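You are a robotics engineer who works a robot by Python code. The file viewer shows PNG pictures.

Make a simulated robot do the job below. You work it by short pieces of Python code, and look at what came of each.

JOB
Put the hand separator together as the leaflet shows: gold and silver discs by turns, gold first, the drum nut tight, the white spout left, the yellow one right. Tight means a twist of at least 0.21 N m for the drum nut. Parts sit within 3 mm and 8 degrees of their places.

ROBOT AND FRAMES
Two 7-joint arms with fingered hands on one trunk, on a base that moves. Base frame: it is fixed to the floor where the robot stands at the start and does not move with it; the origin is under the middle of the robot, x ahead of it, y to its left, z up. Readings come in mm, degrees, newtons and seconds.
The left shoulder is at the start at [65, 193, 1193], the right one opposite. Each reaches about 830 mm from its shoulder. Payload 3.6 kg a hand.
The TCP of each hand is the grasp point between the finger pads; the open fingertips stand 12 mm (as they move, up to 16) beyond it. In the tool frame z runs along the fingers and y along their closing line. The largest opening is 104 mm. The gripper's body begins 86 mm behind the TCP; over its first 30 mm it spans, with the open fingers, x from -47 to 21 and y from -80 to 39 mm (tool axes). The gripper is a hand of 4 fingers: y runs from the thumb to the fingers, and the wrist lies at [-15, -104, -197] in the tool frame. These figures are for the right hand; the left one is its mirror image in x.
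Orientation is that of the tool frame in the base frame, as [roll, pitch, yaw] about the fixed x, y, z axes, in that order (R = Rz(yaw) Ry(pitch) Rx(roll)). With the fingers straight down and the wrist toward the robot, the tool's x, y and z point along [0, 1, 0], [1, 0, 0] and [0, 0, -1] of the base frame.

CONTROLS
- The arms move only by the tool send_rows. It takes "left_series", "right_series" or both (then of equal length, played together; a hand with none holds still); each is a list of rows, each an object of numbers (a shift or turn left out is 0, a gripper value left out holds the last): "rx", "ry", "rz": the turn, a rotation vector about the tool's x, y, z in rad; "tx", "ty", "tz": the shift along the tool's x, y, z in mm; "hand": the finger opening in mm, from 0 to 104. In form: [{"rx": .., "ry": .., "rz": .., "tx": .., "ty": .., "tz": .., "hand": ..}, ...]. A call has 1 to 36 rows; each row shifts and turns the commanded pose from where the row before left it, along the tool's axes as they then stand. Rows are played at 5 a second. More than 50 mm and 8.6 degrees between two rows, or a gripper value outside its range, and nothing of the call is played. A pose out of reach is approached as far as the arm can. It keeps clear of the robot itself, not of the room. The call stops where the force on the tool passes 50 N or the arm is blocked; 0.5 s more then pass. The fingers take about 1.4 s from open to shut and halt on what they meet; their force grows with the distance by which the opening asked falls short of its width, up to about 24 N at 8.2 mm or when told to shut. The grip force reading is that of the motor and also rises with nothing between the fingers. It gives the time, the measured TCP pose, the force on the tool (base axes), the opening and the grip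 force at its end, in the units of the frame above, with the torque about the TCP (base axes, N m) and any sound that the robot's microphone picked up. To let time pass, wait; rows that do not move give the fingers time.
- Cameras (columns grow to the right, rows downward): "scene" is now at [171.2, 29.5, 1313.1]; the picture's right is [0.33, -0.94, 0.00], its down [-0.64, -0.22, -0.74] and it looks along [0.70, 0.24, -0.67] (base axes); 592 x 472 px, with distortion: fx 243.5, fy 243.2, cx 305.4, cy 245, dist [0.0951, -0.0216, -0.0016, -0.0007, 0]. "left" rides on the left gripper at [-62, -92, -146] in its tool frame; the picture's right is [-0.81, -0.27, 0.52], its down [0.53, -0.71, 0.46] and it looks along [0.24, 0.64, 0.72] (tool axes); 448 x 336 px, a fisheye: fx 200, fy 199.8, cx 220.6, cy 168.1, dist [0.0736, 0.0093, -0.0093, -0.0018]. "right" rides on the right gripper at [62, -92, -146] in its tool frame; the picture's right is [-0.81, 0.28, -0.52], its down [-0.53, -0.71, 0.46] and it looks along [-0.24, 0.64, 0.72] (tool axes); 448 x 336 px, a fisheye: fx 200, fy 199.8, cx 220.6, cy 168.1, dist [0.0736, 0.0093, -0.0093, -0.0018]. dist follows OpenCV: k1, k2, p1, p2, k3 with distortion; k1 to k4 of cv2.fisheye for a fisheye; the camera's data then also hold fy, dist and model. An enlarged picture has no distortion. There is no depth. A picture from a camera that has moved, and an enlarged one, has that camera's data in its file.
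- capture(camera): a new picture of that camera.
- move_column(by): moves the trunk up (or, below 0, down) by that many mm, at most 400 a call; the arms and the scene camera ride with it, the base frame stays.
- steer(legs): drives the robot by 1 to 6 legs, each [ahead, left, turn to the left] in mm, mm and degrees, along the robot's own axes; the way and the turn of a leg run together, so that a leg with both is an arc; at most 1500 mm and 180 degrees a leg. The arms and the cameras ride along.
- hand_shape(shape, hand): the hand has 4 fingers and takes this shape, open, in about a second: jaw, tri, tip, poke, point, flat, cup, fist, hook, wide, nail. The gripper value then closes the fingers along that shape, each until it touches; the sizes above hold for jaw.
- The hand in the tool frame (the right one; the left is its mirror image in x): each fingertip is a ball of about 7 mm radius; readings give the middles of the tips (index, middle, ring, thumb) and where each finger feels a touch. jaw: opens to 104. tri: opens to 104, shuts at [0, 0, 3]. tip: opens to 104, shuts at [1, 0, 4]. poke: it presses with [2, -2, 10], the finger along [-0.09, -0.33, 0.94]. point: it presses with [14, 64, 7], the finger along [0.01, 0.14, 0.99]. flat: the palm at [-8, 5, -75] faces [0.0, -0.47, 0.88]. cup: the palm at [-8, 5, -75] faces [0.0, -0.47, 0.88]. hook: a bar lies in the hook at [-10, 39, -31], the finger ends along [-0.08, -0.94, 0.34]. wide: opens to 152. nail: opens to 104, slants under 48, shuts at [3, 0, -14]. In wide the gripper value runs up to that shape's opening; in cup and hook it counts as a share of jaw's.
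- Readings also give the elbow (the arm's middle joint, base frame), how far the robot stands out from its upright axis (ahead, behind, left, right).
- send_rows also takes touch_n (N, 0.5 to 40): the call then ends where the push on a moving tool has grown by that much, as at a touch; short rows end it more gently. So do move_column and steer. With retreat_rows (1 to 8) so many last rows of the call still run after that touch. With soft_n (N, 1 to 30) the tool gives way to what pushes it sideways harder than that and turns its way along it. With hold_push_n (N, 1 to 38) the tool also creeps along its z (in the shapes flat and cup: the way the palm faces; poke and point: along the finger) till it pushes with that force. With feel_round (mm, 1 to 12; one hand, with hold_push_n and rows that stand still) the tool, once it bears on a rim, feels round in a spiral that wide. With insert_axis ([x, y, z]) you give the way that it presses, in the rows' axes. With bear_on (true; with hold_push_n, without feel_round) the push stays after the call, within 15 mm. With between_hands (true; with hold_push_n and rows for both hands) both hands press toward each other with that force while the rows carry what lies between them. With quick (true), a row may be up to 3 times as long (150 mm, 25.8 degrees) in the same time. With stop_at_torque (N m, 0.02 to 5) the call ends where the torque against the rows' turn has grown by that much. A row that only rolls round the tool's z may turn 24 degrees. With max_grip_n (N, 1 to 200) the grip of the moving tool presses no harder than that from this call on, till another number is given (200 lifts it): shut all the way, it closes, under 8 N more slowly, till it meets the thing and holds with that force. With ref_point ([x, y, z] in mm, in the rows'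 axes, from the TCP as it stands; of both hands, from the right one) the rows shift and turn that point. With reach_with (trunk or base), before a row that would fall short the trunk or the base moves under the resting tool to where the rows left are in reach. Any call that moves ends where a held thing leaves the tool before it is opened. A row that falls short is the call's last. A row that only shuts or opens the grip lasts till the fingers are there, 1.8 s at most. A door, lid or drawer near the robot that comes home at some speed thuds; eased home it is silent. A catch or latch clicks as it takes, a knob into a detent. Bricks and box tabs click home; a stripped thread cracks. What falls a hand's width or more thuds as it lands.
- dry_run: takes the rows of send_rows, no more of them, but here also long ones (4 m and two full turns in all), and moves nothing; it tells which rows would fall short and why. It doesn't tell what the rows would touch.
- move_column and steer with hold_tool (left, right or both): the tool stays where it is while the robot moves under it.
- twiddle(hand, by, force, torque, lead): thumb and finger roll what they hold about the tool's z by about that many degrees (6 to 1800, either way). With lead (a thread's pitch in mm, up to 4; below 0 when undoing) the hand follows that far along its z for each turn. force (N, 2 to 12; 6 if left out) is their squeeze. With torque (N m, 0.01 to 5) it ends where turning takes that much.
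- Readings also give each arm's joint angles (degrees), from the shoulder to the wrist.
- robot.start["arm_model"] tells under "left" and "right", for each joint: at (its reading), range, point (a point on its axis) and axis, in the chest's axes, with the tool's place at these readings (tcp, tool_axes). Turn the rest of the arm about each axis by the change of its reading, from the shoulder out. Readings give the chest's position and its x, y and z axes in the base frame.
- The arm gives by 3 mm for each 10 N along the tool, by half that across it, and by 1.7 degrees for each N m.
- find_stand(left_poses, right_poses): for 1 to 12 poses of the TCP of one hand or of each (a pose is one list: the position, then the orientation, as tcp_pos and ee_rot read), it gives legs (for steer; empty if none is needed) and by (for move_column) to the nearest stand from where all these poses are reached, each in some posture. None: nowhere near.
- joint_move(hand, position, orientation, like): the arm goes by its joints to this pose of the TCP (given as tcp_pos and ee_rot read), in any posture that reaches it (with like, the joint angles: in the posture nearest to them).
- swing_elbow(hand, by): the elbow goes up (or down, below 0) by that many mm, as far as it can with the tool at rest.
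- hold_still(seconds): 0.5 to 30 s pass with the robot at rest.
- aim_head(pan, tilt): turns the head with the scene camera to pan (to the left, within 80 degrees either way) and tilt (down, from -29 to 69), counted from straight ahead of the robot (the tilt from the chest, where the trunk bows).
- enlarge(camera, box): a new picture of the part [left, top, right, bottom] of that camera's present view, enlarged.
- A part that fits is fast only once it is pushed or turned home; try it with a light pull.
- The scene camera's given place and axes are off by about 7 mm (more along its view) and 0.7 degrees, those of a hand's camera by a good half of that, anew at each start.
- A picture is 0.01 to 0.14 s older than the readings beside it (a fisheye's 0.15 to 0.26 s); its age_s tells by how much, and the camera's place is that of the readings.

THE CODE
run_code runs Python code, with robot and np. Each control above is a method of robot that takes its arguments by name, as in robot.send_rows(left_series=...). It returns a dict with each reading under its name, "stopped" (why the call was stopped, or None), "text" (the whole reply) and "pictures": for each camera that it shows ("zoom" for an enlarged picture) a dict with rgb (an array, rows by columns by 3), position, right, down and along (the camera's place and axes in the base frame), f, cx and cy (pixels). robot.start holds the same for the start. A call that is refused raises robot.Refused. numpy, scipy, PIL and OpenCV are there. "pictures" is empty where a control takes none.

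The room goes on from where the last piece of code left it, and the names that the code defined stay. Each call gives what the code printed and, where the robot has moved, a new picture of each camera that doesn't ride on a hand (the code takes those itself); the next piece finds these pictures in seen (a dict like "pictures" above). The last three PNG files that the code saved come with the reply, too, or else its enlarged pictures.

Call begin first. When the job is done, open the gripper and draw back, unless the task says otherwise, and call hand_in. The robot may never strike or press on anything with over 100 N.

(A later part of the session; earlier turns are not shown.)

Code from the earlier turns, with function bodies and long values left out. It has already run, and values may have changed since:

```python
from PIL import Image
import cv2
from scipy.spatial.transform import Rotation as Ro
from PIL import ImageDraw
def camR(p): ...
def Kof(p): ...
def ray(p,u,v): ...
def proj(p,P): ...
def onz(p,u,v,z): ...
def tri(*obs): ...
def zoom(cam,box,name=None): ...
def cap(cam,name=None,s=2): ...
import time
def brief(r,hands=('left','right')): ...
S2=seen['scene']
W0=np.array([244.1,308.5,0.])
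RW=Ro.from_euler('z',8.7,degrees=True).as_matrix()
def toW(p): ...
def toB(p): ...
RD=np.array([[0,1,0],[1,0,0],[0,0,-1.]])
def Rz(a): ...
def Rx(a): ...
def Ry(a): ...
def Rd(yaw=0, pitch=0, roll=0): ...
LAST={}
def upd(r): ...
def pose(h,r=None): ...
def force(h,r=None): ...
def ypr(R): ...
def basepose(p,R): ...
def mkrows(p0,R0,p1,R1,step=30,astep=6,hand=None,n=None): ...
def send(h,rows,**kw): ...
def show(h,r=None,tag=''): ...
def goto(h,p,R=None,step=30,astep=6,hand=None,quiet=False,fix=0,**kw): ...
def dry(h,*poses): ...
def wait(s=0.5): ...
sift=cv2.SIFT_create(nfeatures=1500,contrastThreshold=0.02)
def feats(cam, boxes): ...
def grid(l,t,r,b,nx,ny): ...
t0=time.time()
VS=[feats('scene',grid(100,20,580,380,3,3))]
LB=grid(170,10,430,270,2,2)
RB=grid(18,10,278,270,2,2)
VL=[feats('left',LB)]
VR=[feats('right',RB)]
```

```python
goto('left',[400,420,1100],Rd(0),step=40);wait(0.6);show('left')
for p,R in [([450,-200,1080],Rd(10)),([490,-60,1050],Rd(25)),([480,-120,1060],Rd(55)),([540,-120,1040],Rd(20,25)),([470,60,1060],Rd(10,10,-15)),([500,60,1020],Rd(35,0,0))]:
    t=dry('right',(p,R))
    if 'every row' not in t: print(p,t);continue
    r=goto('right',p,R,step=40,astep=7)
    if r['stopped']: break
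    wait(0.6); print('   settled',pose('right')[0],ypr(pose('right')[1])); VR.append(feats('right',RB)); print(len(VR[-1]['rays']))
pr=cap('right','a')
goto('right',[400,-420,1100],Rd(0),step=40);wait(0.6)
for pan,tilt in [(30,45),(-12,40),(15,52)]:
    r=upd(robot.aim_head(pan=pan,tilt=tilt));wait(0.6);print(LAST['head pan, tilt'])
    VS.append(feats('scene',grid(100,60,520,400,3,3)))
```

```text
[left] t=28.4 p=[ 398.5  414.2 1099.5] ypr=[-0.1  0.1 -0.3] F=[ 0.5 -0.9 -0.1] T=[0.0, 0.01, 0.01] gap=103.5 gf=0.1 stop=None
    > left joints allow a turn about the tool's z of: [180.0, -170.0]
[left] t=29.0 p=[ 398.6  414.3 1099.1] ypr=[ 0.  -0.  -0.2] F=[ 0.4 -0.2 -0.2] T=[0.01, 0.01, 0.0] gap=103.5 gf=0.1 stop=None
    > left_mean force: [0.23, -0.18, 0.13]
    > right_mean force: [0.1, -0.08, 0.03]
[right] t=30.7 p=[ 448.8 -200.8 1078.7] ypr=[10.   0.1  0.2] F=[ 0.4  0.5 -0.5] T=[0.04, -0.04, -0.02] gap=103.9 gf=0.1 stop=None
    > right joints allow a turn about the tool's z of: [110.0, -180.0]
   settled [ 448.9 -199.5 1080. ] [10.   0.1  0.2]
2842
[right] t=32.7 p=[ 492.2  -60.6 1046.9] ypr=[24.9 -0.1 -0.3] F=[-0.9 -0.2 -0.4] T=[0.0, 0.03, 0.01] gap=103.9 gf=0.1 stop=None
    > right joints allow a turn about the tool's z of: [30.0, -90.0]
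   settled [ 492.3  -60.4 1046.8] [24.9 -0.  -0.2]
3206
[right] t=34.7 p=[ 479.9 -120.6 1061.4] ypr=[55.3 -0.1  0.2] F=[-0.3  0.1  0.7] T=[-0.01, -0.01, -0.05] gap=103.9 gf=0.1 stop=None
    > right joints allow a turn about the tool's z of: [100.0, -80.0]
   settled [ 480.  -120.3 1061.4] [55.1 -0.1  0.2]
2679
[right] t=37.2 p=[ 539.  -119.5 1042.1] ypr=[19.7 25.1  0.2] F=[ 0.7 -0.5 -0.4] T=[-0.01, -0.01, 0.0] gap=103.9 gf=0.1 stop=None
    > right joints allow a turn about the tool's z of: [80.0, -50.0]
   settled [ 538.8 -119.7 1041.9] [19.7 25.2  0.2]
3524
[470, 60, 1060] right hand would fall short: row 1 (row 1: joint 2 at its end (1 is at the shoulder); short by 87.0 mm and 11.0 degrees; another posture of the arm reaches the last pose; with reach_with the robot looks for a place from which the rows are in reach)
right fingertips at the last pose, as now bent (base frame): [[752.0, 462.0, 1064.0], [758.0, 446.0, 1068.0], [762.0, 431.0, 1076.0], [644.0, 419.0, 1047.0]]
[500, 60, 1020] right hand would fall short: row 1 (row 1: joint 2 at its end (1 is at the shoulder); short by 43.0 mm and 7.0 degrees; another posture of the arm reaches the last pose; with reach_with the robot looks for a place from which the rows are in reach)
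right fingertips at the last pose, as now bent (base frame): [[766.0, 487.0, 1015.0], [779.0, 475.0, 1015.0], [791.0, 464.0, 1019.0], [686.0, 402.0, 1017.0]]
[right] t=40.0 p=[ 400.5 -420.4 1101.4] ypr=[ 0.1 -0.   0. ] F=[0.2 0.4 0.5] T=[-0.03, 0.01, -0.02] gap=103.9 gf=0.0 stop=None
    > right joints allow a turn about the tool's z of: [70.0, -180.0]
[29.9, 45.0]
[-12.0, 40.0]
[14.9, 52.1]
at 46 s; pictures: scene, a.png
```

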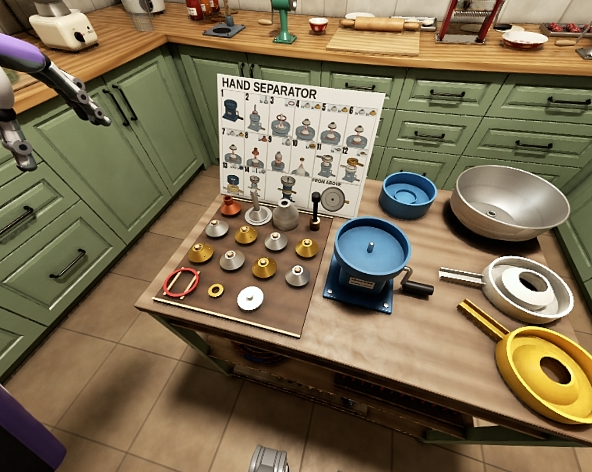

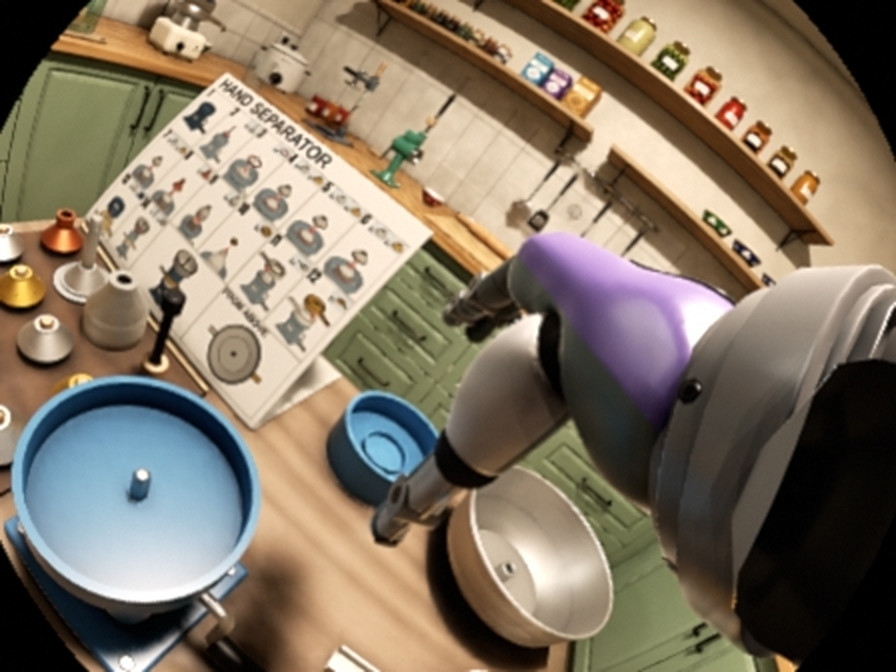

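```python
from scipy.optimize import least_squares
import scipy.sparse as sp
V=VS+VL+VR
def rootsift(d): d=d/(d.sum(1,keepdims=True)+1e-7); return np.sqrt(d).astype(np.float32)
bf=cv2.BFMatcher()
M=[]
for i in range(len(V)):
    for j in range(i+1,len(V)):
        if V[i]['cam']=='scene' and V[j]['cam']=='scene' and 0: continue
        m=bf.knnMatch(rootsift(V[i]['desc']),rootsift(V[j]['desc']),k=2)
        ok=np.array([(a.queryIdx,a.trainIdx) for a,b in m if a.distance<0.75*b.distance])
        if len(ok): M.append((i,j,ok))
cams=['scene','left','right']
def corr(v,x):
    k=cams.index(v['cam']);d=x[6*k:6*k+6]
    return v['o']+v['R']@d[:3], v['R']@Ro.from_rotvec(d[3:]/1000).as_matrix()
def pairres(x,M,full=False):
    P=[corr(v,x) for v in V];out=[];dep=[]
    for i,j,ok in M:
        oi,Ri=P[i];oj,Rj=P[j]
        a=V[i]['rays'][ok[:,0]]@Ri.T;b=V[j]['rays'][ok[:,1]]@Rj.T;t=oj-oi
        na=np.cross(t,a);nb=np.cross(t,b)
        e=(na*b).sum(1)/np.sqrt((na**2).sum(1)+(nb**2).sum(1)+1e-9)
        out.append(e*1000)
        if full:
            c=(a*b).sum(1);s=((a@t)-c*(b@t))/(1-c*c+1e-12);u=(c*(a@t)-(b@t))/(1-c*c+1e-12);dep.append(np.minimum(s,u))
    return (out,dep) if full else np.concatenate(out)
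M1=[m for m in M if np.linalg.norm(V[m[0]]['o']-V[m[1]]['o'])>60]
x=np.zeros(18)
for thr,fs in [(30,5),(8,2),(3,0.7),(2,0.5)]:
    e,dep=pairres(x,M1,True)
    M2=[(i,j,ok[(np.abs(ee)<thr)&(dd>230)&(dd<4000)]) for (i,j,ok),ee,dd in zip(M1,e,dep)]
    M2=[m for m in M2 if len(m[2])>=8]
    s=least_squares(lambda x:np.concatenate([pairres(x,M2),x*np.tile([.1,.1,.1,.05,.05,.05],3)]),x,loss='soft_l1',f_scale=fs);x=s.x
    e=pairres(x,M2);print(thr,len(e),len(M2),np.median(np.abs(e)).round(3));print(np.round(x.reshape(3,6),2).tolist())
e,dep=pairres(x,M2,True)
print([(i,j,len(ok),round(float(np.median(ee)),1)) for (i,j,ok),ee in zip(M2,e)])
XC=x.copy()
```

```text
30 30840 113 0.875
[[-3.01, 13.26, 6.6, 0.86, 9.32, 12.65], [4.92, -1.98, -3.29, 0.41, 6.25, -2.03], [1.65, 5.24, -4.51, -1.23, -2.11, -2.68]]
8 29012 113 0.757
[[-2.24, 13.92, 7.12, 1.65, 8.83, 13.28], [5.64, -2.43, -3.36, 0.14, 5.22, -1.78], [2.0, 5.0, -5.03, -3.14, -2.03, -2.12]]
3 26922 113 0.64
[[-2.25, 13.63, 7.08, 1.8, 8.64, 13.33], [5.27, -3.08, -3.21, -0.3, 4.87, -1.12], [2.07, 4.47, -5.33, -3.72, -1.75, -1.94]]
2 23798 113 0.455
[[-2.86, 11.92, 6.41, 0.95, 8.57, 12.98], [3.57, -4.45, -2.74, -1.31, 5.25, -0.2], [2.8, 2.9, -5.85, -4.62, -2.01, -2.18]]
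[(0, 4, 245, 0.3), (0, 5, 205, 0.3), (0, 6, 218, 0.2), (0, 7, 135, -0.2), (0, 8, 175, -0.1), (0, 9, 202, 0.4), (0, 10, 219, 1.1), (0, 11, 90, -0.0), (0, 12, 214, -0.3), (0, 13, 392, 0.2), (0, 14, 243, -0.1), (0, 15, 208, -0.2), (1, 2, 530, 0.0), (1, 4, 359, 0.2), (1, 5, 320, -0.0), (1, 6, 182, 0.2), (1, 7, 300, 0.1), (1, 8, 169, -0.1), (1, 9, 265, 0.1), (1, 10, 375, 1.5), (1, 11, 47, 0.0), (1, 12, 200, -0.1), (1, 13, 374, 0.3), (1, 14, 204, 0.1), (1, 15, 279, -0.1), (2, 4, 292, 0.1), (2, 5, 209, 0.0), (2, 6, 210, 0.2), (2, 7, 130, -0.3), (2, 8, 149, -0.1), (2, 9, 292, 0.1), (2, 10, 214, -0.3), (2, 11, 171, -0.1), (2, 12, 314, 0.0), (2, 13, 368, 0.3), (2, 14, 102, 0.0), (2, 15, 276, 0.1), (3, 4, 292, 0.3), (3, 5, 243, 0.2), (3, 6, 189, 0.2), (3, 7, 155, 0.2), (3, 8, 173, -0.1), (3, 9, 228, 0.4), (3, 10, 279, 1.3), (3, 11, 57, -0.0), (3, 12, 201, -0.2), (3, 13, 387, 0.2), (3, 14, 241, -0.1), (3, 15, 246, -0.2), (4, 5, 757, -0.6), (4, 6, 268, 0.9), (4, 7, 457, 0.3), (4, 8, 208, -0.4), (4, 9, 453, -1.0), (4, 10, 59, 2.2), (4, 11, 64, 0.0), (4, 12, 176, 0.3), (4, 13, 302, 0.6), (4, 14, 135, 0.2), (4, 15, 320, -0.1), (5, 6, 273, -0.3), (5, 7, 558, -0.3), (5, 8, 266, -0.1), (5, 9, 476, -0.4), (5, 10, 67, 1.5), (5, 11, 30, 0.1), (5, 12, 99, -0.1), (5, 13, 198, 0.5), (5, 14, 103, -0.0), (5, 15, 289, -0.3), (6, 7, 89, 1.3), (6, 8, 300, -0.7), (6, 10, 14, 1.3), (6, 11, 26, 0.3), (6, 12, 121, 0.2), (6, 13, 214, 0.4), (6, 14, 62, 0.1), (6, 15, 203, -0.1), (7, 8, 107, 0.2), (7, 9, 403, -0.6), (7, 10, 64, 2.7), (7, 11, 23, -0.1), (7, 12, 58, 0.1), (7, 13, 161, 0.7), (7, 14, 95, -0.1), (7, 15, 200, -0.2), (8, 9, 116, -0.1), (8, 10, 18, 2.0), (8, 11, 11, 0.3), (8, 12, 75, -0.4), (8, 13, 175, -0.1), (8, 14, 78, -0.3), (8, 15, 166, -0.3), (9, 10, 64, 1.4), (9, 11, 127, -0.2), (9, 12, 178,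 -0.1), (9, 13, 269, 0.4), (9, 14, 108, 0.1), (9, 15, 300, -0.2), (10, 11, 39, -1.8), (10, 12, 57, -2.1), (10, 13, 216, -2.1), (10, 14, 105, -2.2), (10, 15, 39, -1.7), (11, 12, 484, -0.3), (11, 13, 113, -0.4), (11, 14, 41, 0.3), (11, 15, 76, -0.1), (12, 13, 447, -0.1), (12, 15, 273, -0.9), (13, 14, 427, -0.4), (13, 15, 380, -0.1), (14, 15, 150, 0.3)]
at 46 s; pictures: none, as the robot has not moved
```

```python
def poses_all(x):
    P=[]
    for n,v in enumerate(V):
        o,R=corr(v,x[:18]);d=x[18+6*n:24+6*n]
        P.append((o+d[:3],Ro.from_rotvec(d[3:]/1000).as_matrix()@R))
    return P
def pres(x,M,full=False):
    P=poses_all(x);out=[];dep=[]
    for i,j,ok in M:
        oi,Ri=P[i];oj,Rj=P[j]
        a=V[i]['rays'][ok[:,0]]@Ri.T;b=V[j]['rays'][ok[:,1]]@Rj.T;t=oj-oi
        na=np.cross(t,a);nb=np.cross(t,b)
        out.append(1000*(na*b).sum(1)/np.sqrt((na**2).sum(1)+(nb**2).sum(1)+1e-9))
        if full:
            c=(a*b).sum(1);s=((a@t)-c*(b@t))/(1-c*c+1e-12);u=(c*(a@t)-(b@t))/(1-c*c+1e-12);dep.append(np.minimum(s,u))
    return (out,dep) if full else np.concatenate(out)
x=np.concatenate([XC,np.zeros(6*len(V))])
wp=np.concatenate([np.tile([1/5,1/5,1/5,1/8,1/8,1/8],3),np.tile([1/.7]*3+[1/1.2]*3,len(V))])*0.8
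t0=time.time()
for thr,fs in [(5,1),(1.5,0.4)]:
    e,dep=pres(x,M1,True)
    M2=[(i,j,ok[(np.abs(ee)<thr)&(dd>230)&(dd<4000)]) for (i,j,ok),ee,dd in zip(M1,e,dep)]
    M2=[m for m in M2 if len(m[2])>=8]
    def f(x):
        e=pres(x,M2); e=np.sign(e)*np.sqrt(2*fs**2*(np.sqrt(1+(e/fs)**2)-1))
        return np.concatenate([e,x*wp])
    s=least_squares(f,x,max_nfev=12);x=s.x
    e=pres(x,M2);print(thr,len(e),len(M2),np.median(np.abs(e)).round(3),time.time()-t0);print(np.round(x[:18].reshape(3,6),2).tolist())
print(x[18:].reshape(-1,6))
XB=x.copy()
```

```text
5 28457 113 0.246 37.98342561721802
[[-3.54, 9.82, 4.57, -1.06, 8.83, 10.96], [0.67, -4.16, -2.32, -1.64, 8.39, -0.13], [3.87, 1.22, -7.01, -5.64, -2.86, -4.29]]
1.5 26773 113 0.222 73.7881863117218
[[-3.51, 9.92, 4.66, -0.9, 8.7, 11.07], [0.56, -4.16, -2.24, -1.59, 8.4, 0.07], [3.76, 1.06, -7.03, -5.74, -2.8, -4.23]]
[[-0.1 -0.2 -0.5  0.  -0.2 -0.1]
 [-0.5  0.4  0.   0.1  0.3 -0.2]
 [ 0.2 -0.1  0.5 -0.2  0.1 -0.4]
 [-0.2 -0.2 -0.2  0.1  0.1  0.3]
 [-0.1  0.2  0.2  0.4 -1.1  0.1]
 [ 0.8  0.4  0.3 -0.6  0.7 -1.8]
 [ 0.5 -0.2 -0.4 -0.3 -0.1  2.2]
 [-0.  -0.5  0.4  0.6 -0.6  0.9]
 [-0.1  0.1 -0.  -0.2 -0.1 -1. ]
 [-0.1 -0.4  0.6  0.6 -0.1 -0.9]
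 [-0.8  0.1 -1.1 -0.4  1.7  1. ]
 [-0.5  0.2  0.   0.5 -0.7 -1.2]
 [ 0.5  0.4  0.5 -0.   0.9  1. ]
 [-0.5 -0.4 -0.1 -1.5 -0.8  1.1]
 [ 0.6  0.1 -0.1 -0.3  0.4 -0.3]
 [ 0.2  0.1 -0.2  1.1  0.  -0.1]]
at 46 s; pictures: none, as the robot has not moved
```

```python
CAL={c:XB[6*k:6*k+6].copy() for k,c in enumerate(cams)}
def C(p,cam):
    q=dict(p);d=CAL[cam];R=RW.T@camR(p);q['position']=toW(p['position'])+R@d[:3];R=R@Ro.from_rotvec(d[3:]/1000).as_matrix()
    q['right'],q['down'],q['along']=R.T;q['cam']=cam;return q
PP=poses_all(XB);TILES=[]
for n,v in enumerate(V):
    for t in v['tiles']:
        q=dict(t);q['position']=PP[n][0];q['right'],q['down'],q['along']=PP[n][1].T;q['cam']=v['cam'];q['n']=n;TILES.append(q)
def view(cam): return C(cap(cam),cam)
def look(cam,P,rad,name=None,full=None):
    f=full or view(cam);P=np.array(P,float);uv=proj(f,P)[0]
    s=max(rad/np.linalg.norm(P-f['position'])*f['f']*1.1,20);H,Wd=f['rgb'].shape[:2]
    sx=s*(1.25 if cam=='scene' else 1)
    box=[max(0,uv[0]-sx),max(0,uv[1]-s),min(Wd,uv[0]+sx),min(H,uv[1]+s)]
    z=C(zoom(cam,box),cam)
    if name: save(z,name)
    return z
def circ(c,r,n=(0,0,1),N=90,a0=0,a1=360):
    n=np.array(n,float);n/=np.linalg.norm(n);e1=np.cross([0,1,0],n);e1/=np.linalg.norm(e1);e2=np.cross(n,e1)
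    a=np.radians(np.linspace(a0,a1,N,endpoint=False));return np.array(c,float)+r*(np.cos(a)[:,None]*e1+np.sin(a)[:,None]*e2)
def draw(p,curves=(),pts=(),s=2):
    im=Image.fromarray(p['rgb']).resize((p['rgb'].shape[1]*s,p['rgb'].shape[0]*s),Image.BICUBIC);d=ImageDraw.Draw(im)
    cols=['lime','magenta','cyan','red','yellow','orange']
    for k,c in enumerate(curves):
        for u,v in (proj(p,c)+0.5)*s: d.ellipse([u-1,v-1,u+1,v+1],fill=cols[k%6])
    for P in pts:
        u,v=(proj(p,P)[0]+0.5)*s;d.line([u-6,v,u+6,v],fill='red');d.line([u,v-6,u,v+6],fill='red')
    return im
def save(p,name,curves=(),pts=(),s=2): draw(p,curves,pts,s).save(name+'.png')
def sheet(ims,name,ncol=2):
    w=max(i.width for i in ims);h=max(i.height for i in ims);nr=(len(ims)+ncol-1)//ncol
    S=Image.new('RGB',(w*min(ncol,len(ims)),h*nr))
    for k,i in enumerate(ims): S.paste(i,(w*(k%ncol),h*(k//ncol)))
    S.save(name+'.png')
def warp(src,P,rad,size=400,up=(0,0,1)):
    # virtual pinhole picture looking straight at P, from one picture or a list of tiles of one view
    src=src if isinstance(src,list) else [src];o=src[0]['position'];P=np.array(P,float)
    a=P-o;D=np.linalg.norm(a);a/=D;r=np.cross(a,up);r/=np.linalg.norm(r);dn=np.cross(a,r);f=size/2*D/rad
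    q=dict(position=o,right=r,down=dn,along=a,f=f,cx=size/2-.5,cy=size/2-.5,cam=src[0].get('cam'),n=src[0].get('n'));out=np.zeros((size,size,3),np.uint8)
    uu,vv=np.meshgrid(np.arange(size),np.arange(size));X=np.stack([(uu-q['cx'])/f,(vv-q['cy'])/f,np.ones_like(uu)],-1).reshape(-1,3)@camR(q).T
    for t in src:
        zz=X@t['along']
        if zz.max()<=0.05: continue
        uv=proj(t,o+X*100).reshape(size,size,2).astype(np.float32);H,Wd=t['rgb'].shape[:2]
        m=(uv[...,0]>=-.5)&(uv[...,0]<=Wd-.5)&(uv[...,1]>=-.5)&(uv[...,1]<=H-.5)&(zz.reshape(size,size)>0.05)
        im=cv2.remap(t['rgb'],uv[...,0],uv[...,1],cv2.INTER_CUBIC,borderMode=cv2.BORDER_REPLICATE);out[m]=im[m]
    q['rgb']=out;return q
def vt(n): return [t for t in TILES if t['n']==n]
ws=[warp(vt(n),[492,-27,905],90) for n in (0,2,4,12,13,15)]
sheet([draw(w,s=1) for w in ws],'a',3)
```

```text
at 46 s; pictures: a.png
```

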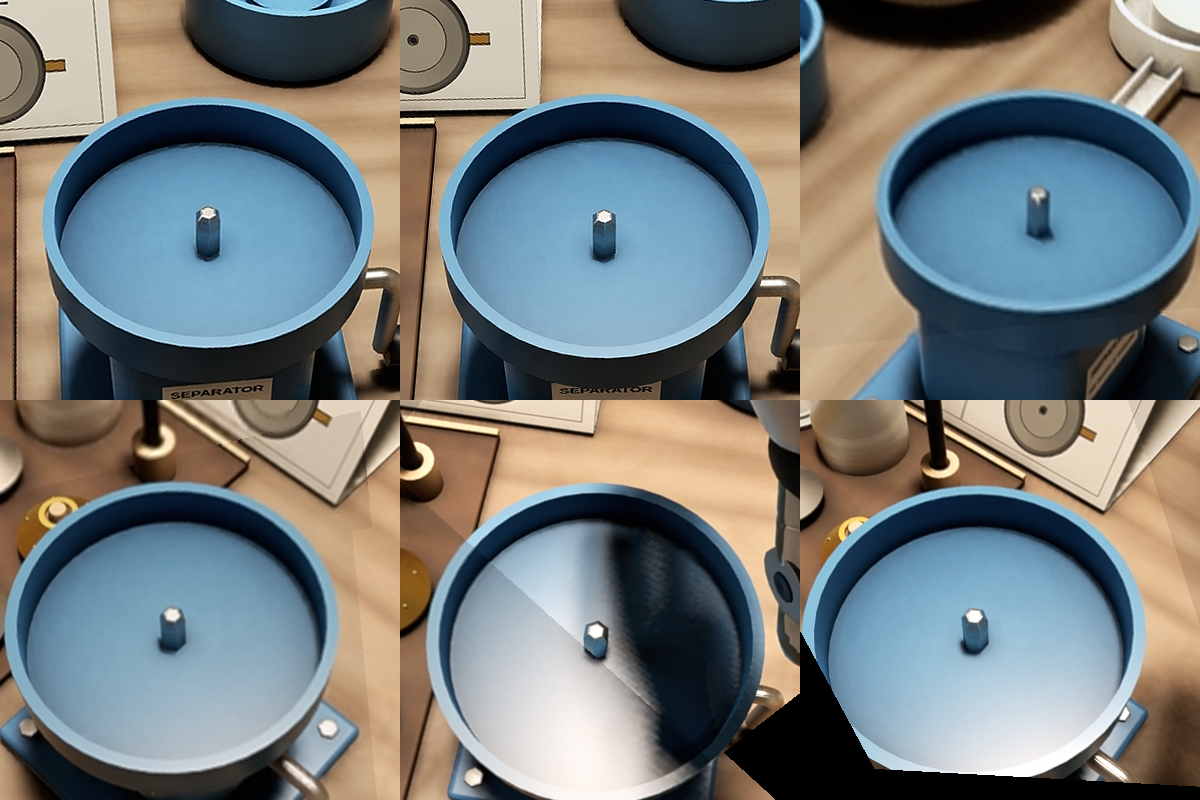

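```python
from scipy.ndimage import map_coordinates,gaussian_filter
obs=[(208,212),(204,214),(238,191),(172,214),(196,230),(174,215)]
X,res=tri(*[(w,u,v) for w,(u,v) in zip(ws,obs)]);print(X,res)
print('floor',tri(*[(w,u,v) for w,(u,v) in zip(ws,[(207,252),(204,253),(240,232),(173,243),(196,249),(174,245)])]))
def edges(p,pts3,win,closed=True,minG=6,sign=0):
    uv=proj(p,pts3);t=np.gradient(uv,axis=0);t/=np.linalg.norm(t,axis=1)[:,None]+1e-9;nn=np.stack([t[:,1],-t[:,0]],1)
    if '_g' not in p: p['_g']=gaussian_filter(p['rgb'].astype(float),(0.8,0.8,0))
    s=np.arange(-win,win+.01,0.25);Q=uv[:,None]+s[None,:,None]*nn[:,None]
    I=np.stack([map_coordinates(p['_g'][...,c],[Q[...,1],Q[...,0]],order=1,mode='nearest') for c in range(3)],-1)
    G=np.zeros(I.shape[:2]);G[:,2:-2]=np.linalg.norm(I[:,4:]-I[:,:-4],axis=2)
    k=(G*np.exp(-0.5*(s/win/1.0)**2)).argmax(1);g=G[np.arange(len(k)),k];H,Wd=p['rgb'].shape[:2]
    ok=(g>minG)&(k>2)&(k<len(s)-3)&(uv[:,0]>win)&(uv[:,0]<Wd-win)&(uv[:,1]>win)&(uv[:,1]<H-win)
    return uv+s[k][:,None]*nn,nn,ok
def fitc(ps,c,rings,free='xyzr',wins=(8,5,3,2),n=(0,0,1),verbose=True):
    # rings: list of (dz, r[, a0, a1]); coaxial circles. free: x y z, r (all radii), d (all dz but the first), n (axis)
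    ps=ps if isinstance(ps,list) else [ps];rings=[tuple(r)+(0,360)[len(r)-2:] for r in rings];nr=len(rings)
    n=np.array(n,float);th=np.array(list(c)+[n[0]/n[2]*50,n[1]/n[2]*50]+[r[1] for r in rings]+[r[0] for r in rings],float)
    m=np.array(['x' in free,'y' in free,'z' in free]+['n' in free]*2+['r' in free]*nr+[False]+['d' in free]*(nr-1))
    def curves(th):
        ax=np.array([th[3]/50,th[4]/50,1.]);ax/=np.linalg.norm(ax)
        return [circ(th[:3]+ax*th[5+nr+k],th[5+k],ax,72,rings[k][2],rings[k][3]) for k in range(nr)],ax
    for w in wins:
        E=[[edges(p,cv,w) for cv in curves(th)[0]] for p in ps]
        def f(y):
            t=th.copy();t[m]=y;cv=curves(t)[0]
            return np.concatenate([((proj(p,cv[k])-e[0])*e[1]).sum(1)[e[2]] for p,Ep in zip(ps,E) for k,e in enumerate(Ep)]+[(y-th[m])*0.01])
        s=least_squares(f,th[m],loss='cauchy',f_scale=max(0.6,w/4));th[m]=s.x
    cv,ax=curves(th);o=dict(c=th[:3].copy(),r=th[5:5+nr].copy(),dz=th[5+nr:].copy(),ax=ax,curves=cv,med=np.median(np.abs(s.fun)),N=len(s.fun))
    if verbose: print('c',o['c'],'r',o['r'],'dz',o['dz'],'tilt',np.degrees(ax[:2]),'med %.2f N %d'%(o['med'],o['N']))
    return o
o=fitc(ws,[X[0],X[1],X[2]-3],[(0,72),(0,67)],wins=(10,6,3,2))
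sheet([draw(w,o['curves'],s=1) for w in ws],'a',3)
```

```text
[472.9 -28.3 918.4] [0.3 0.4 0.1 0.2 0.1 0.1]
floor (array([471.7, -28.3, 893.1]), array([0.7, 0.7, 0.7, 0.6, 0.7, 0.3]))
c [471.9 -29.3 916.6] r [69.  68.9] dz [0. 0.] tilt [0. 0.] med 0.58 N 511
at 46 s; pictures: a.png
```

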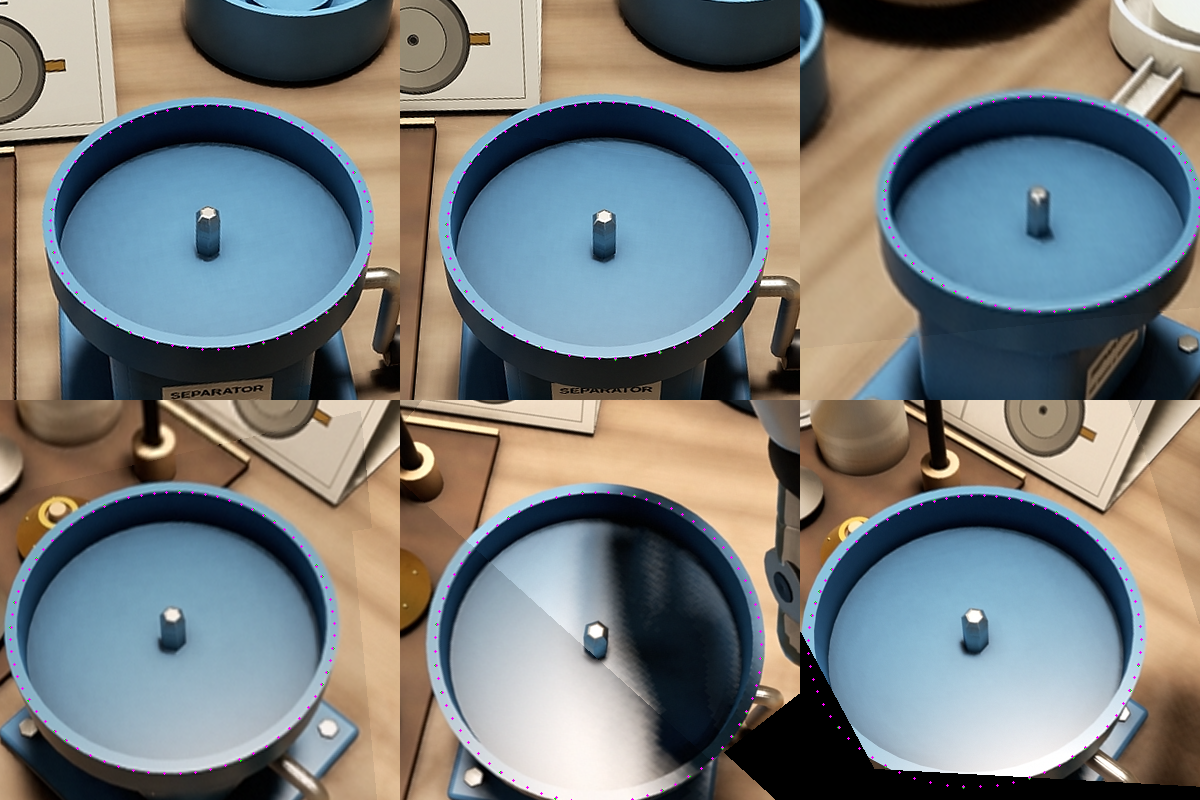

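```python
o=fitc(ws,[472.9,-28.3,919],[(0,72),(0,67)],wins=(4,3,2,2))
o=fitc(ws,[472.9,-28.3,919],[(0,71),(0,66)],wins=(4,3,2,2))
o2=fitc(ws[:2]+ws[3:4],[472.9,-28.3,893],[(0,66.5,-60,60)],free='z',wins=(6,3,2,2))
nn=(0,5,6,7,10,9)
w1=[warp(vt(n),[597,277,830],55) for n in nn]
sheet([draw(w,s=1) for w in w1],'a',3)
w2=[warp(vt(n),[525,110,805],45) for n in nn[:5]+(13,)]
sheet([draw(w,s=1) for w in w2],'b',3)
```

```text
c [472.7 -28.2 919.5] r [71.  65.8] dz [0. 0.] tilt [0. 0.] med 0.23 N 823
c [472.7 -28.2 919.4] r [71.  65.8] dz [0. 0.] tilt [0. 0.] med 0.25 N 823
c [472.9 -28.3 893.5] r [66.5] dz [0.] tilt [0. 0.] med 0.24 N 213
at 46 s; pictures: a.png, b.png
```

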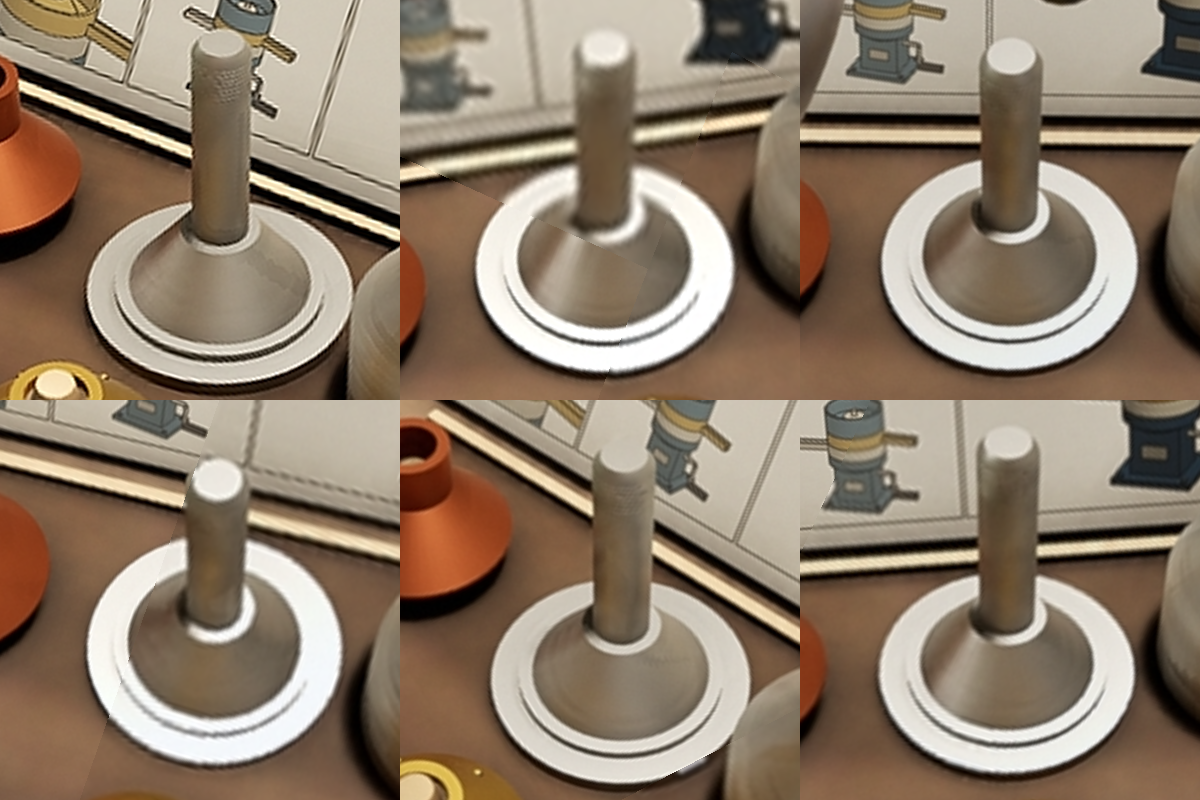

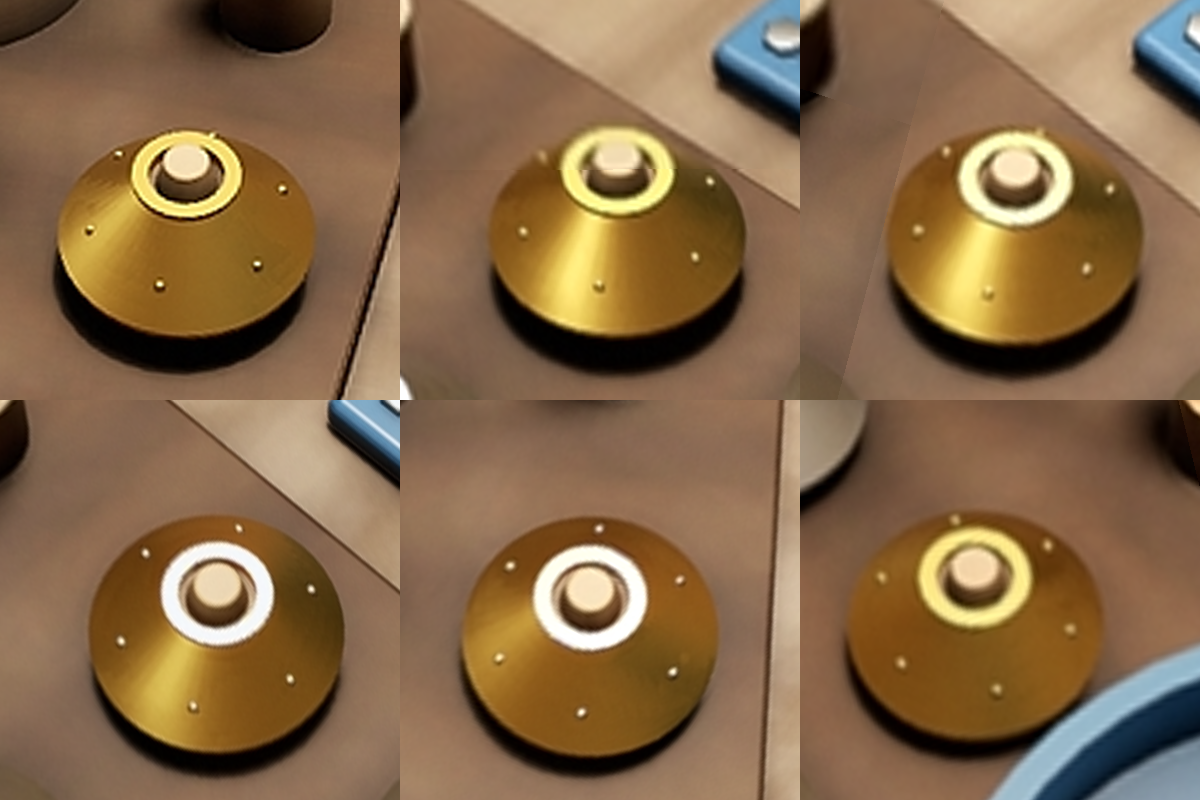

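```python
X,res=tri(*[(w,u,v) for w,(u,v) in zip(w1,[(221,44),(204,44),(212,55),(217,81),(222,57),(207,43)])]);print('stem top',X,res)
X2,res=tri(*[(w,u,v) for w,(u,v) in zip(w1,[(221,293),(206,269),(209,264),(214,252),(221,281),(207,274)])]);print('flange',X2,res)
o=fitc(w1,[X[0],X[1],X2[2]],[(0,37.5,70,290)],wins=(8,5,3,2))
ob=fitc(w1,[X[0],X[1],o['c'][2]+5],[(0,30,70,290)],free='zr',wins=(8,5,3,2))
oc=fitc(w1,[X[0],X[1],o['c'][2]+5],[(0,25.5,70,290)],free='zr',wins=(5,3,2))
od=fitc(w1,[X[0],X[1],o['c'][2]+24],[(0,11,90,270)],free='zr',wins=(8,5,3,2))
oe=fitc(w1,X,[(0,6)],free='xyzr',wins=(5,3,2))
sheet([draw(w,o['curves']+ob['curves']+oc['curves']+od['curves']+oe['curves']+[circ(X-[0,0,4],8)],s=1) for w in w1],'a',3)
P,res=tri(*[(w,u,v) for w,(u,v) in zip(w2,[(187,159),(218,157),(215,167),(218,187),(191,189),(175,167)])]);print('peg',P,res)
o=fitc(w2,P-[0,0,5],[(0,12.5),(0,8.7)],wins=(8,5,3,2))
o2=fitc(w2,P-[0,0,24],[(0,29,70,290)],wins=(10,8,5,3,2))
sheet([draw(w,o['curves']+o2['curves'],s=1) for w in w2],'b',3)
```

```text
stem top [603.  274.1 881.7] [0.4 1.2 0.3 0.4 0.6 0.3]
flange [602.6 273.9 790.3] [1.  0.2 0.3 0.7 0.5 0.5]
c [603.1 274.2 792.8] r [38.1] dz [0.] tilt [0. 0.] med 0.24 N 434
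c [603.  274.1 795.4] r [29.6] dz [0.] tilt [0. 0.] med 0.25 N 321
c [603.  274.1 795.9] r [25.8] dz [0.] tilt [0. 0.] med 0.15 N 434
c [603.  274.1 816.4] r [11.1] dz [0.] tilt [0. 0.] med 0.24 N 420
c [603.2 274.2 881.6] r [6.1] dz [0.] tilt [0. 0.] med 0.24 N 410
peg [518.7 111.5 825.4] [0.6 0.1 0.2 0.8 0.1 0.3]
c [518.8 111.5 821.3] r [12.1  8.3] dz [0. 0.] tilt [0. 0.] med 0.25 N 851
c [518.7 111.6 800.5] r [29.] dz [0.] tilt [0. 0.] med 0.23 N 381
at 46 s; pictures: a.png, b.png
```

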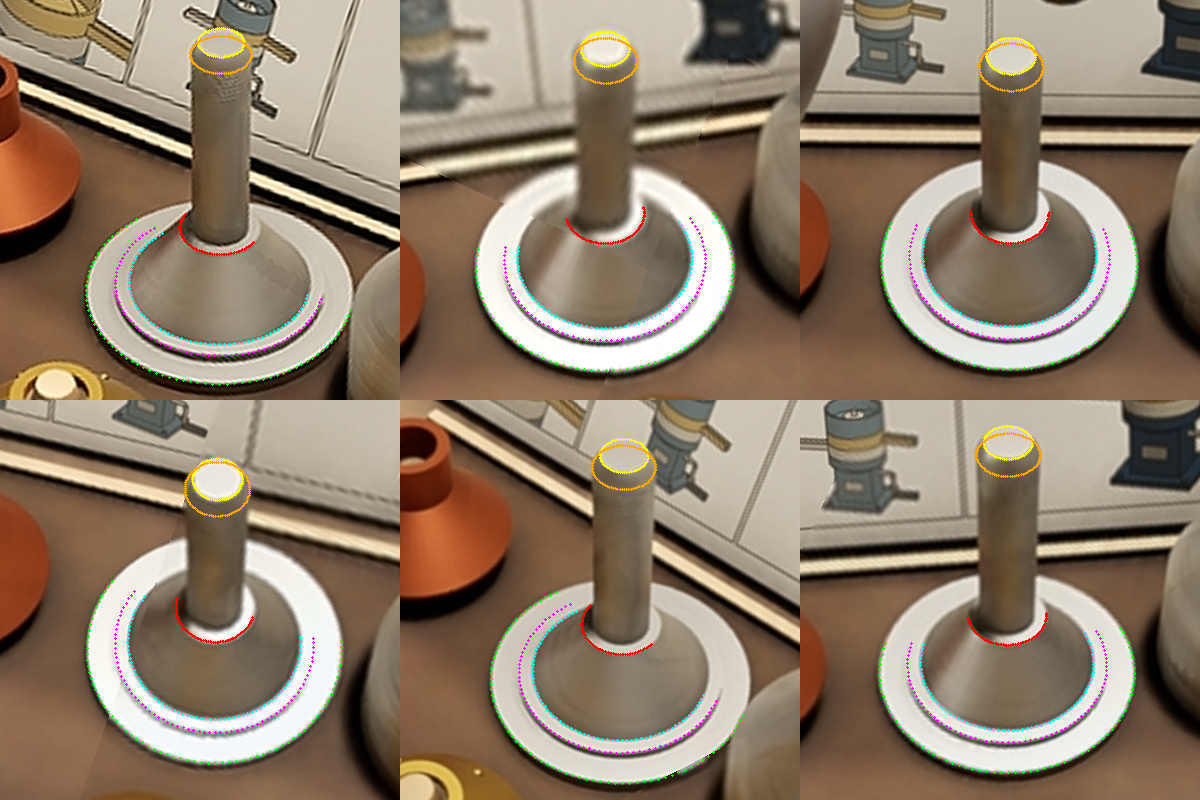

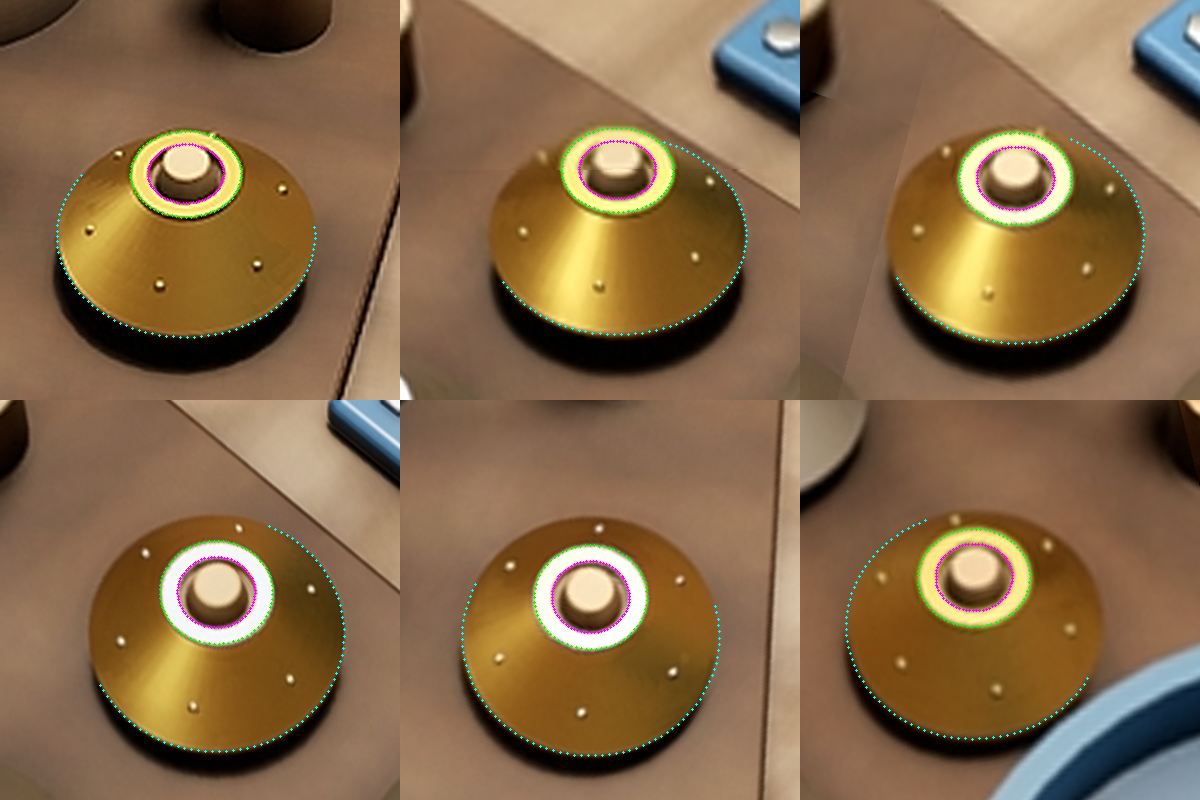

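```python
def v0(u,v,z): return onz(C(S2,'scene'),u,v,z)
dp={'s_b0':(187,206),'g_b1':(219,210),'s_b2':(252,214),'g_b3':(286,218),'g_a0':(171,232),'s_a1':(206,237),'g_a2':(243,241),'s_a3':(279,246)}
DISC={};ims=[]
def usable(w): return (w['rgb'].max(2)>0).mean()>0.9
for k,(u,v) in dp.items():
    P=v0(u,v,825.4);w=[warp(vt(n),P-[0,0,15],45) for n in (0,1,3,4,5,6,7,10)];w=[q for q in w if usable(q)]
    print(k,P,len(w),end=' ')
    o=fitc(w,P-[0,0,4.1],[(0,12.1),(0,8.3),(-20.8,29,70,290)],free='xy',wins=(12,8,5,3),verbose=False)
    o=fitc(w,o['c'],[(0,12.1),(0,8.3),(-20.8,29,70,290)],free='xyzn',wins=(4,3,2))
    DISC[k]=o['c'];ims.append(draw(w[0],o['curves'],s=1))
sheet(ims,'a',4)
w3=[warp(vt(n),[355,365,800],50) for n in (0,1,4,6)]
w4=[warp(vt(n),[355,280,797],30) for n in (0,1,4,6)]
w5=[warp(vt(n),[358,200,800],40) for n in (0,1,4,6)]
sheet([draw(w,s=1) for w in w3+w4+w5],'b',4)
```

```text
s_b0 [520.9 356.4 825.4] 8 c [522.5 357.3 821.3] r [12.1  8.3 29. ] dz [  0.    0.  -20.8] tilt [ 0.2 -0.1] med 0.25 N 1587
g_b1 [520.1 277.2 825.4] 8 c [521.3 275.4 821.3] r [12.1  8.3 29. ] dz [  0.    0.  -20.8] tilt [ 0.3 -0.1] med 0.25 N 1631
s_b2 [519.4 195.3 825.4] 8 c [520.1 193.5 821.3] r [12.1  8.3 29. ] dz [  0.    0.  -20.8] tilt [ 0.2 -0.1] med 0.25 N 1619
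g_b3 [518.8 111.3 825.4] 8 c [518.8 111.5 821.3] r [12.1  8.3 29. ] dz [  0.    0.  -20.8] tilt [ 0.1 -0.2] med 0.25 N 1671
g_a0 [441.  360.8 825.4] 6 c [440.6 358.7 821.2] r [12.1  8.3 29. ] dz [  0.    0.  -20.8] tilt [ 0.2 -0.1] med 0.26 N 1218
s_a1 [438.6 280.1 825.4] 7 c [438.7 280.7 820.7] r [12.1  8.3 29. ] dz [  0.    0.  -20.8] tilt [0.6 1.1] med 0.50 N 601
g_a2 [439.4 195.5 825.4] 8 c [438.1 194.7 821.3] r [12.1  8.3 29. ] dz [  0.    0.  -20.8] tilt [ 0.1 -0.1] med 0.26 N 1693
s_a3 [437.3 112.6 825.4] 8 c [436.8 112.8 821.3] r [12.1  8.3 29. ] dz [  0.    0.  -20.8] tilt [ 0.1 -0.1] med 0.26 N 1654
at 46 s; pictures: a.png, b.png
```

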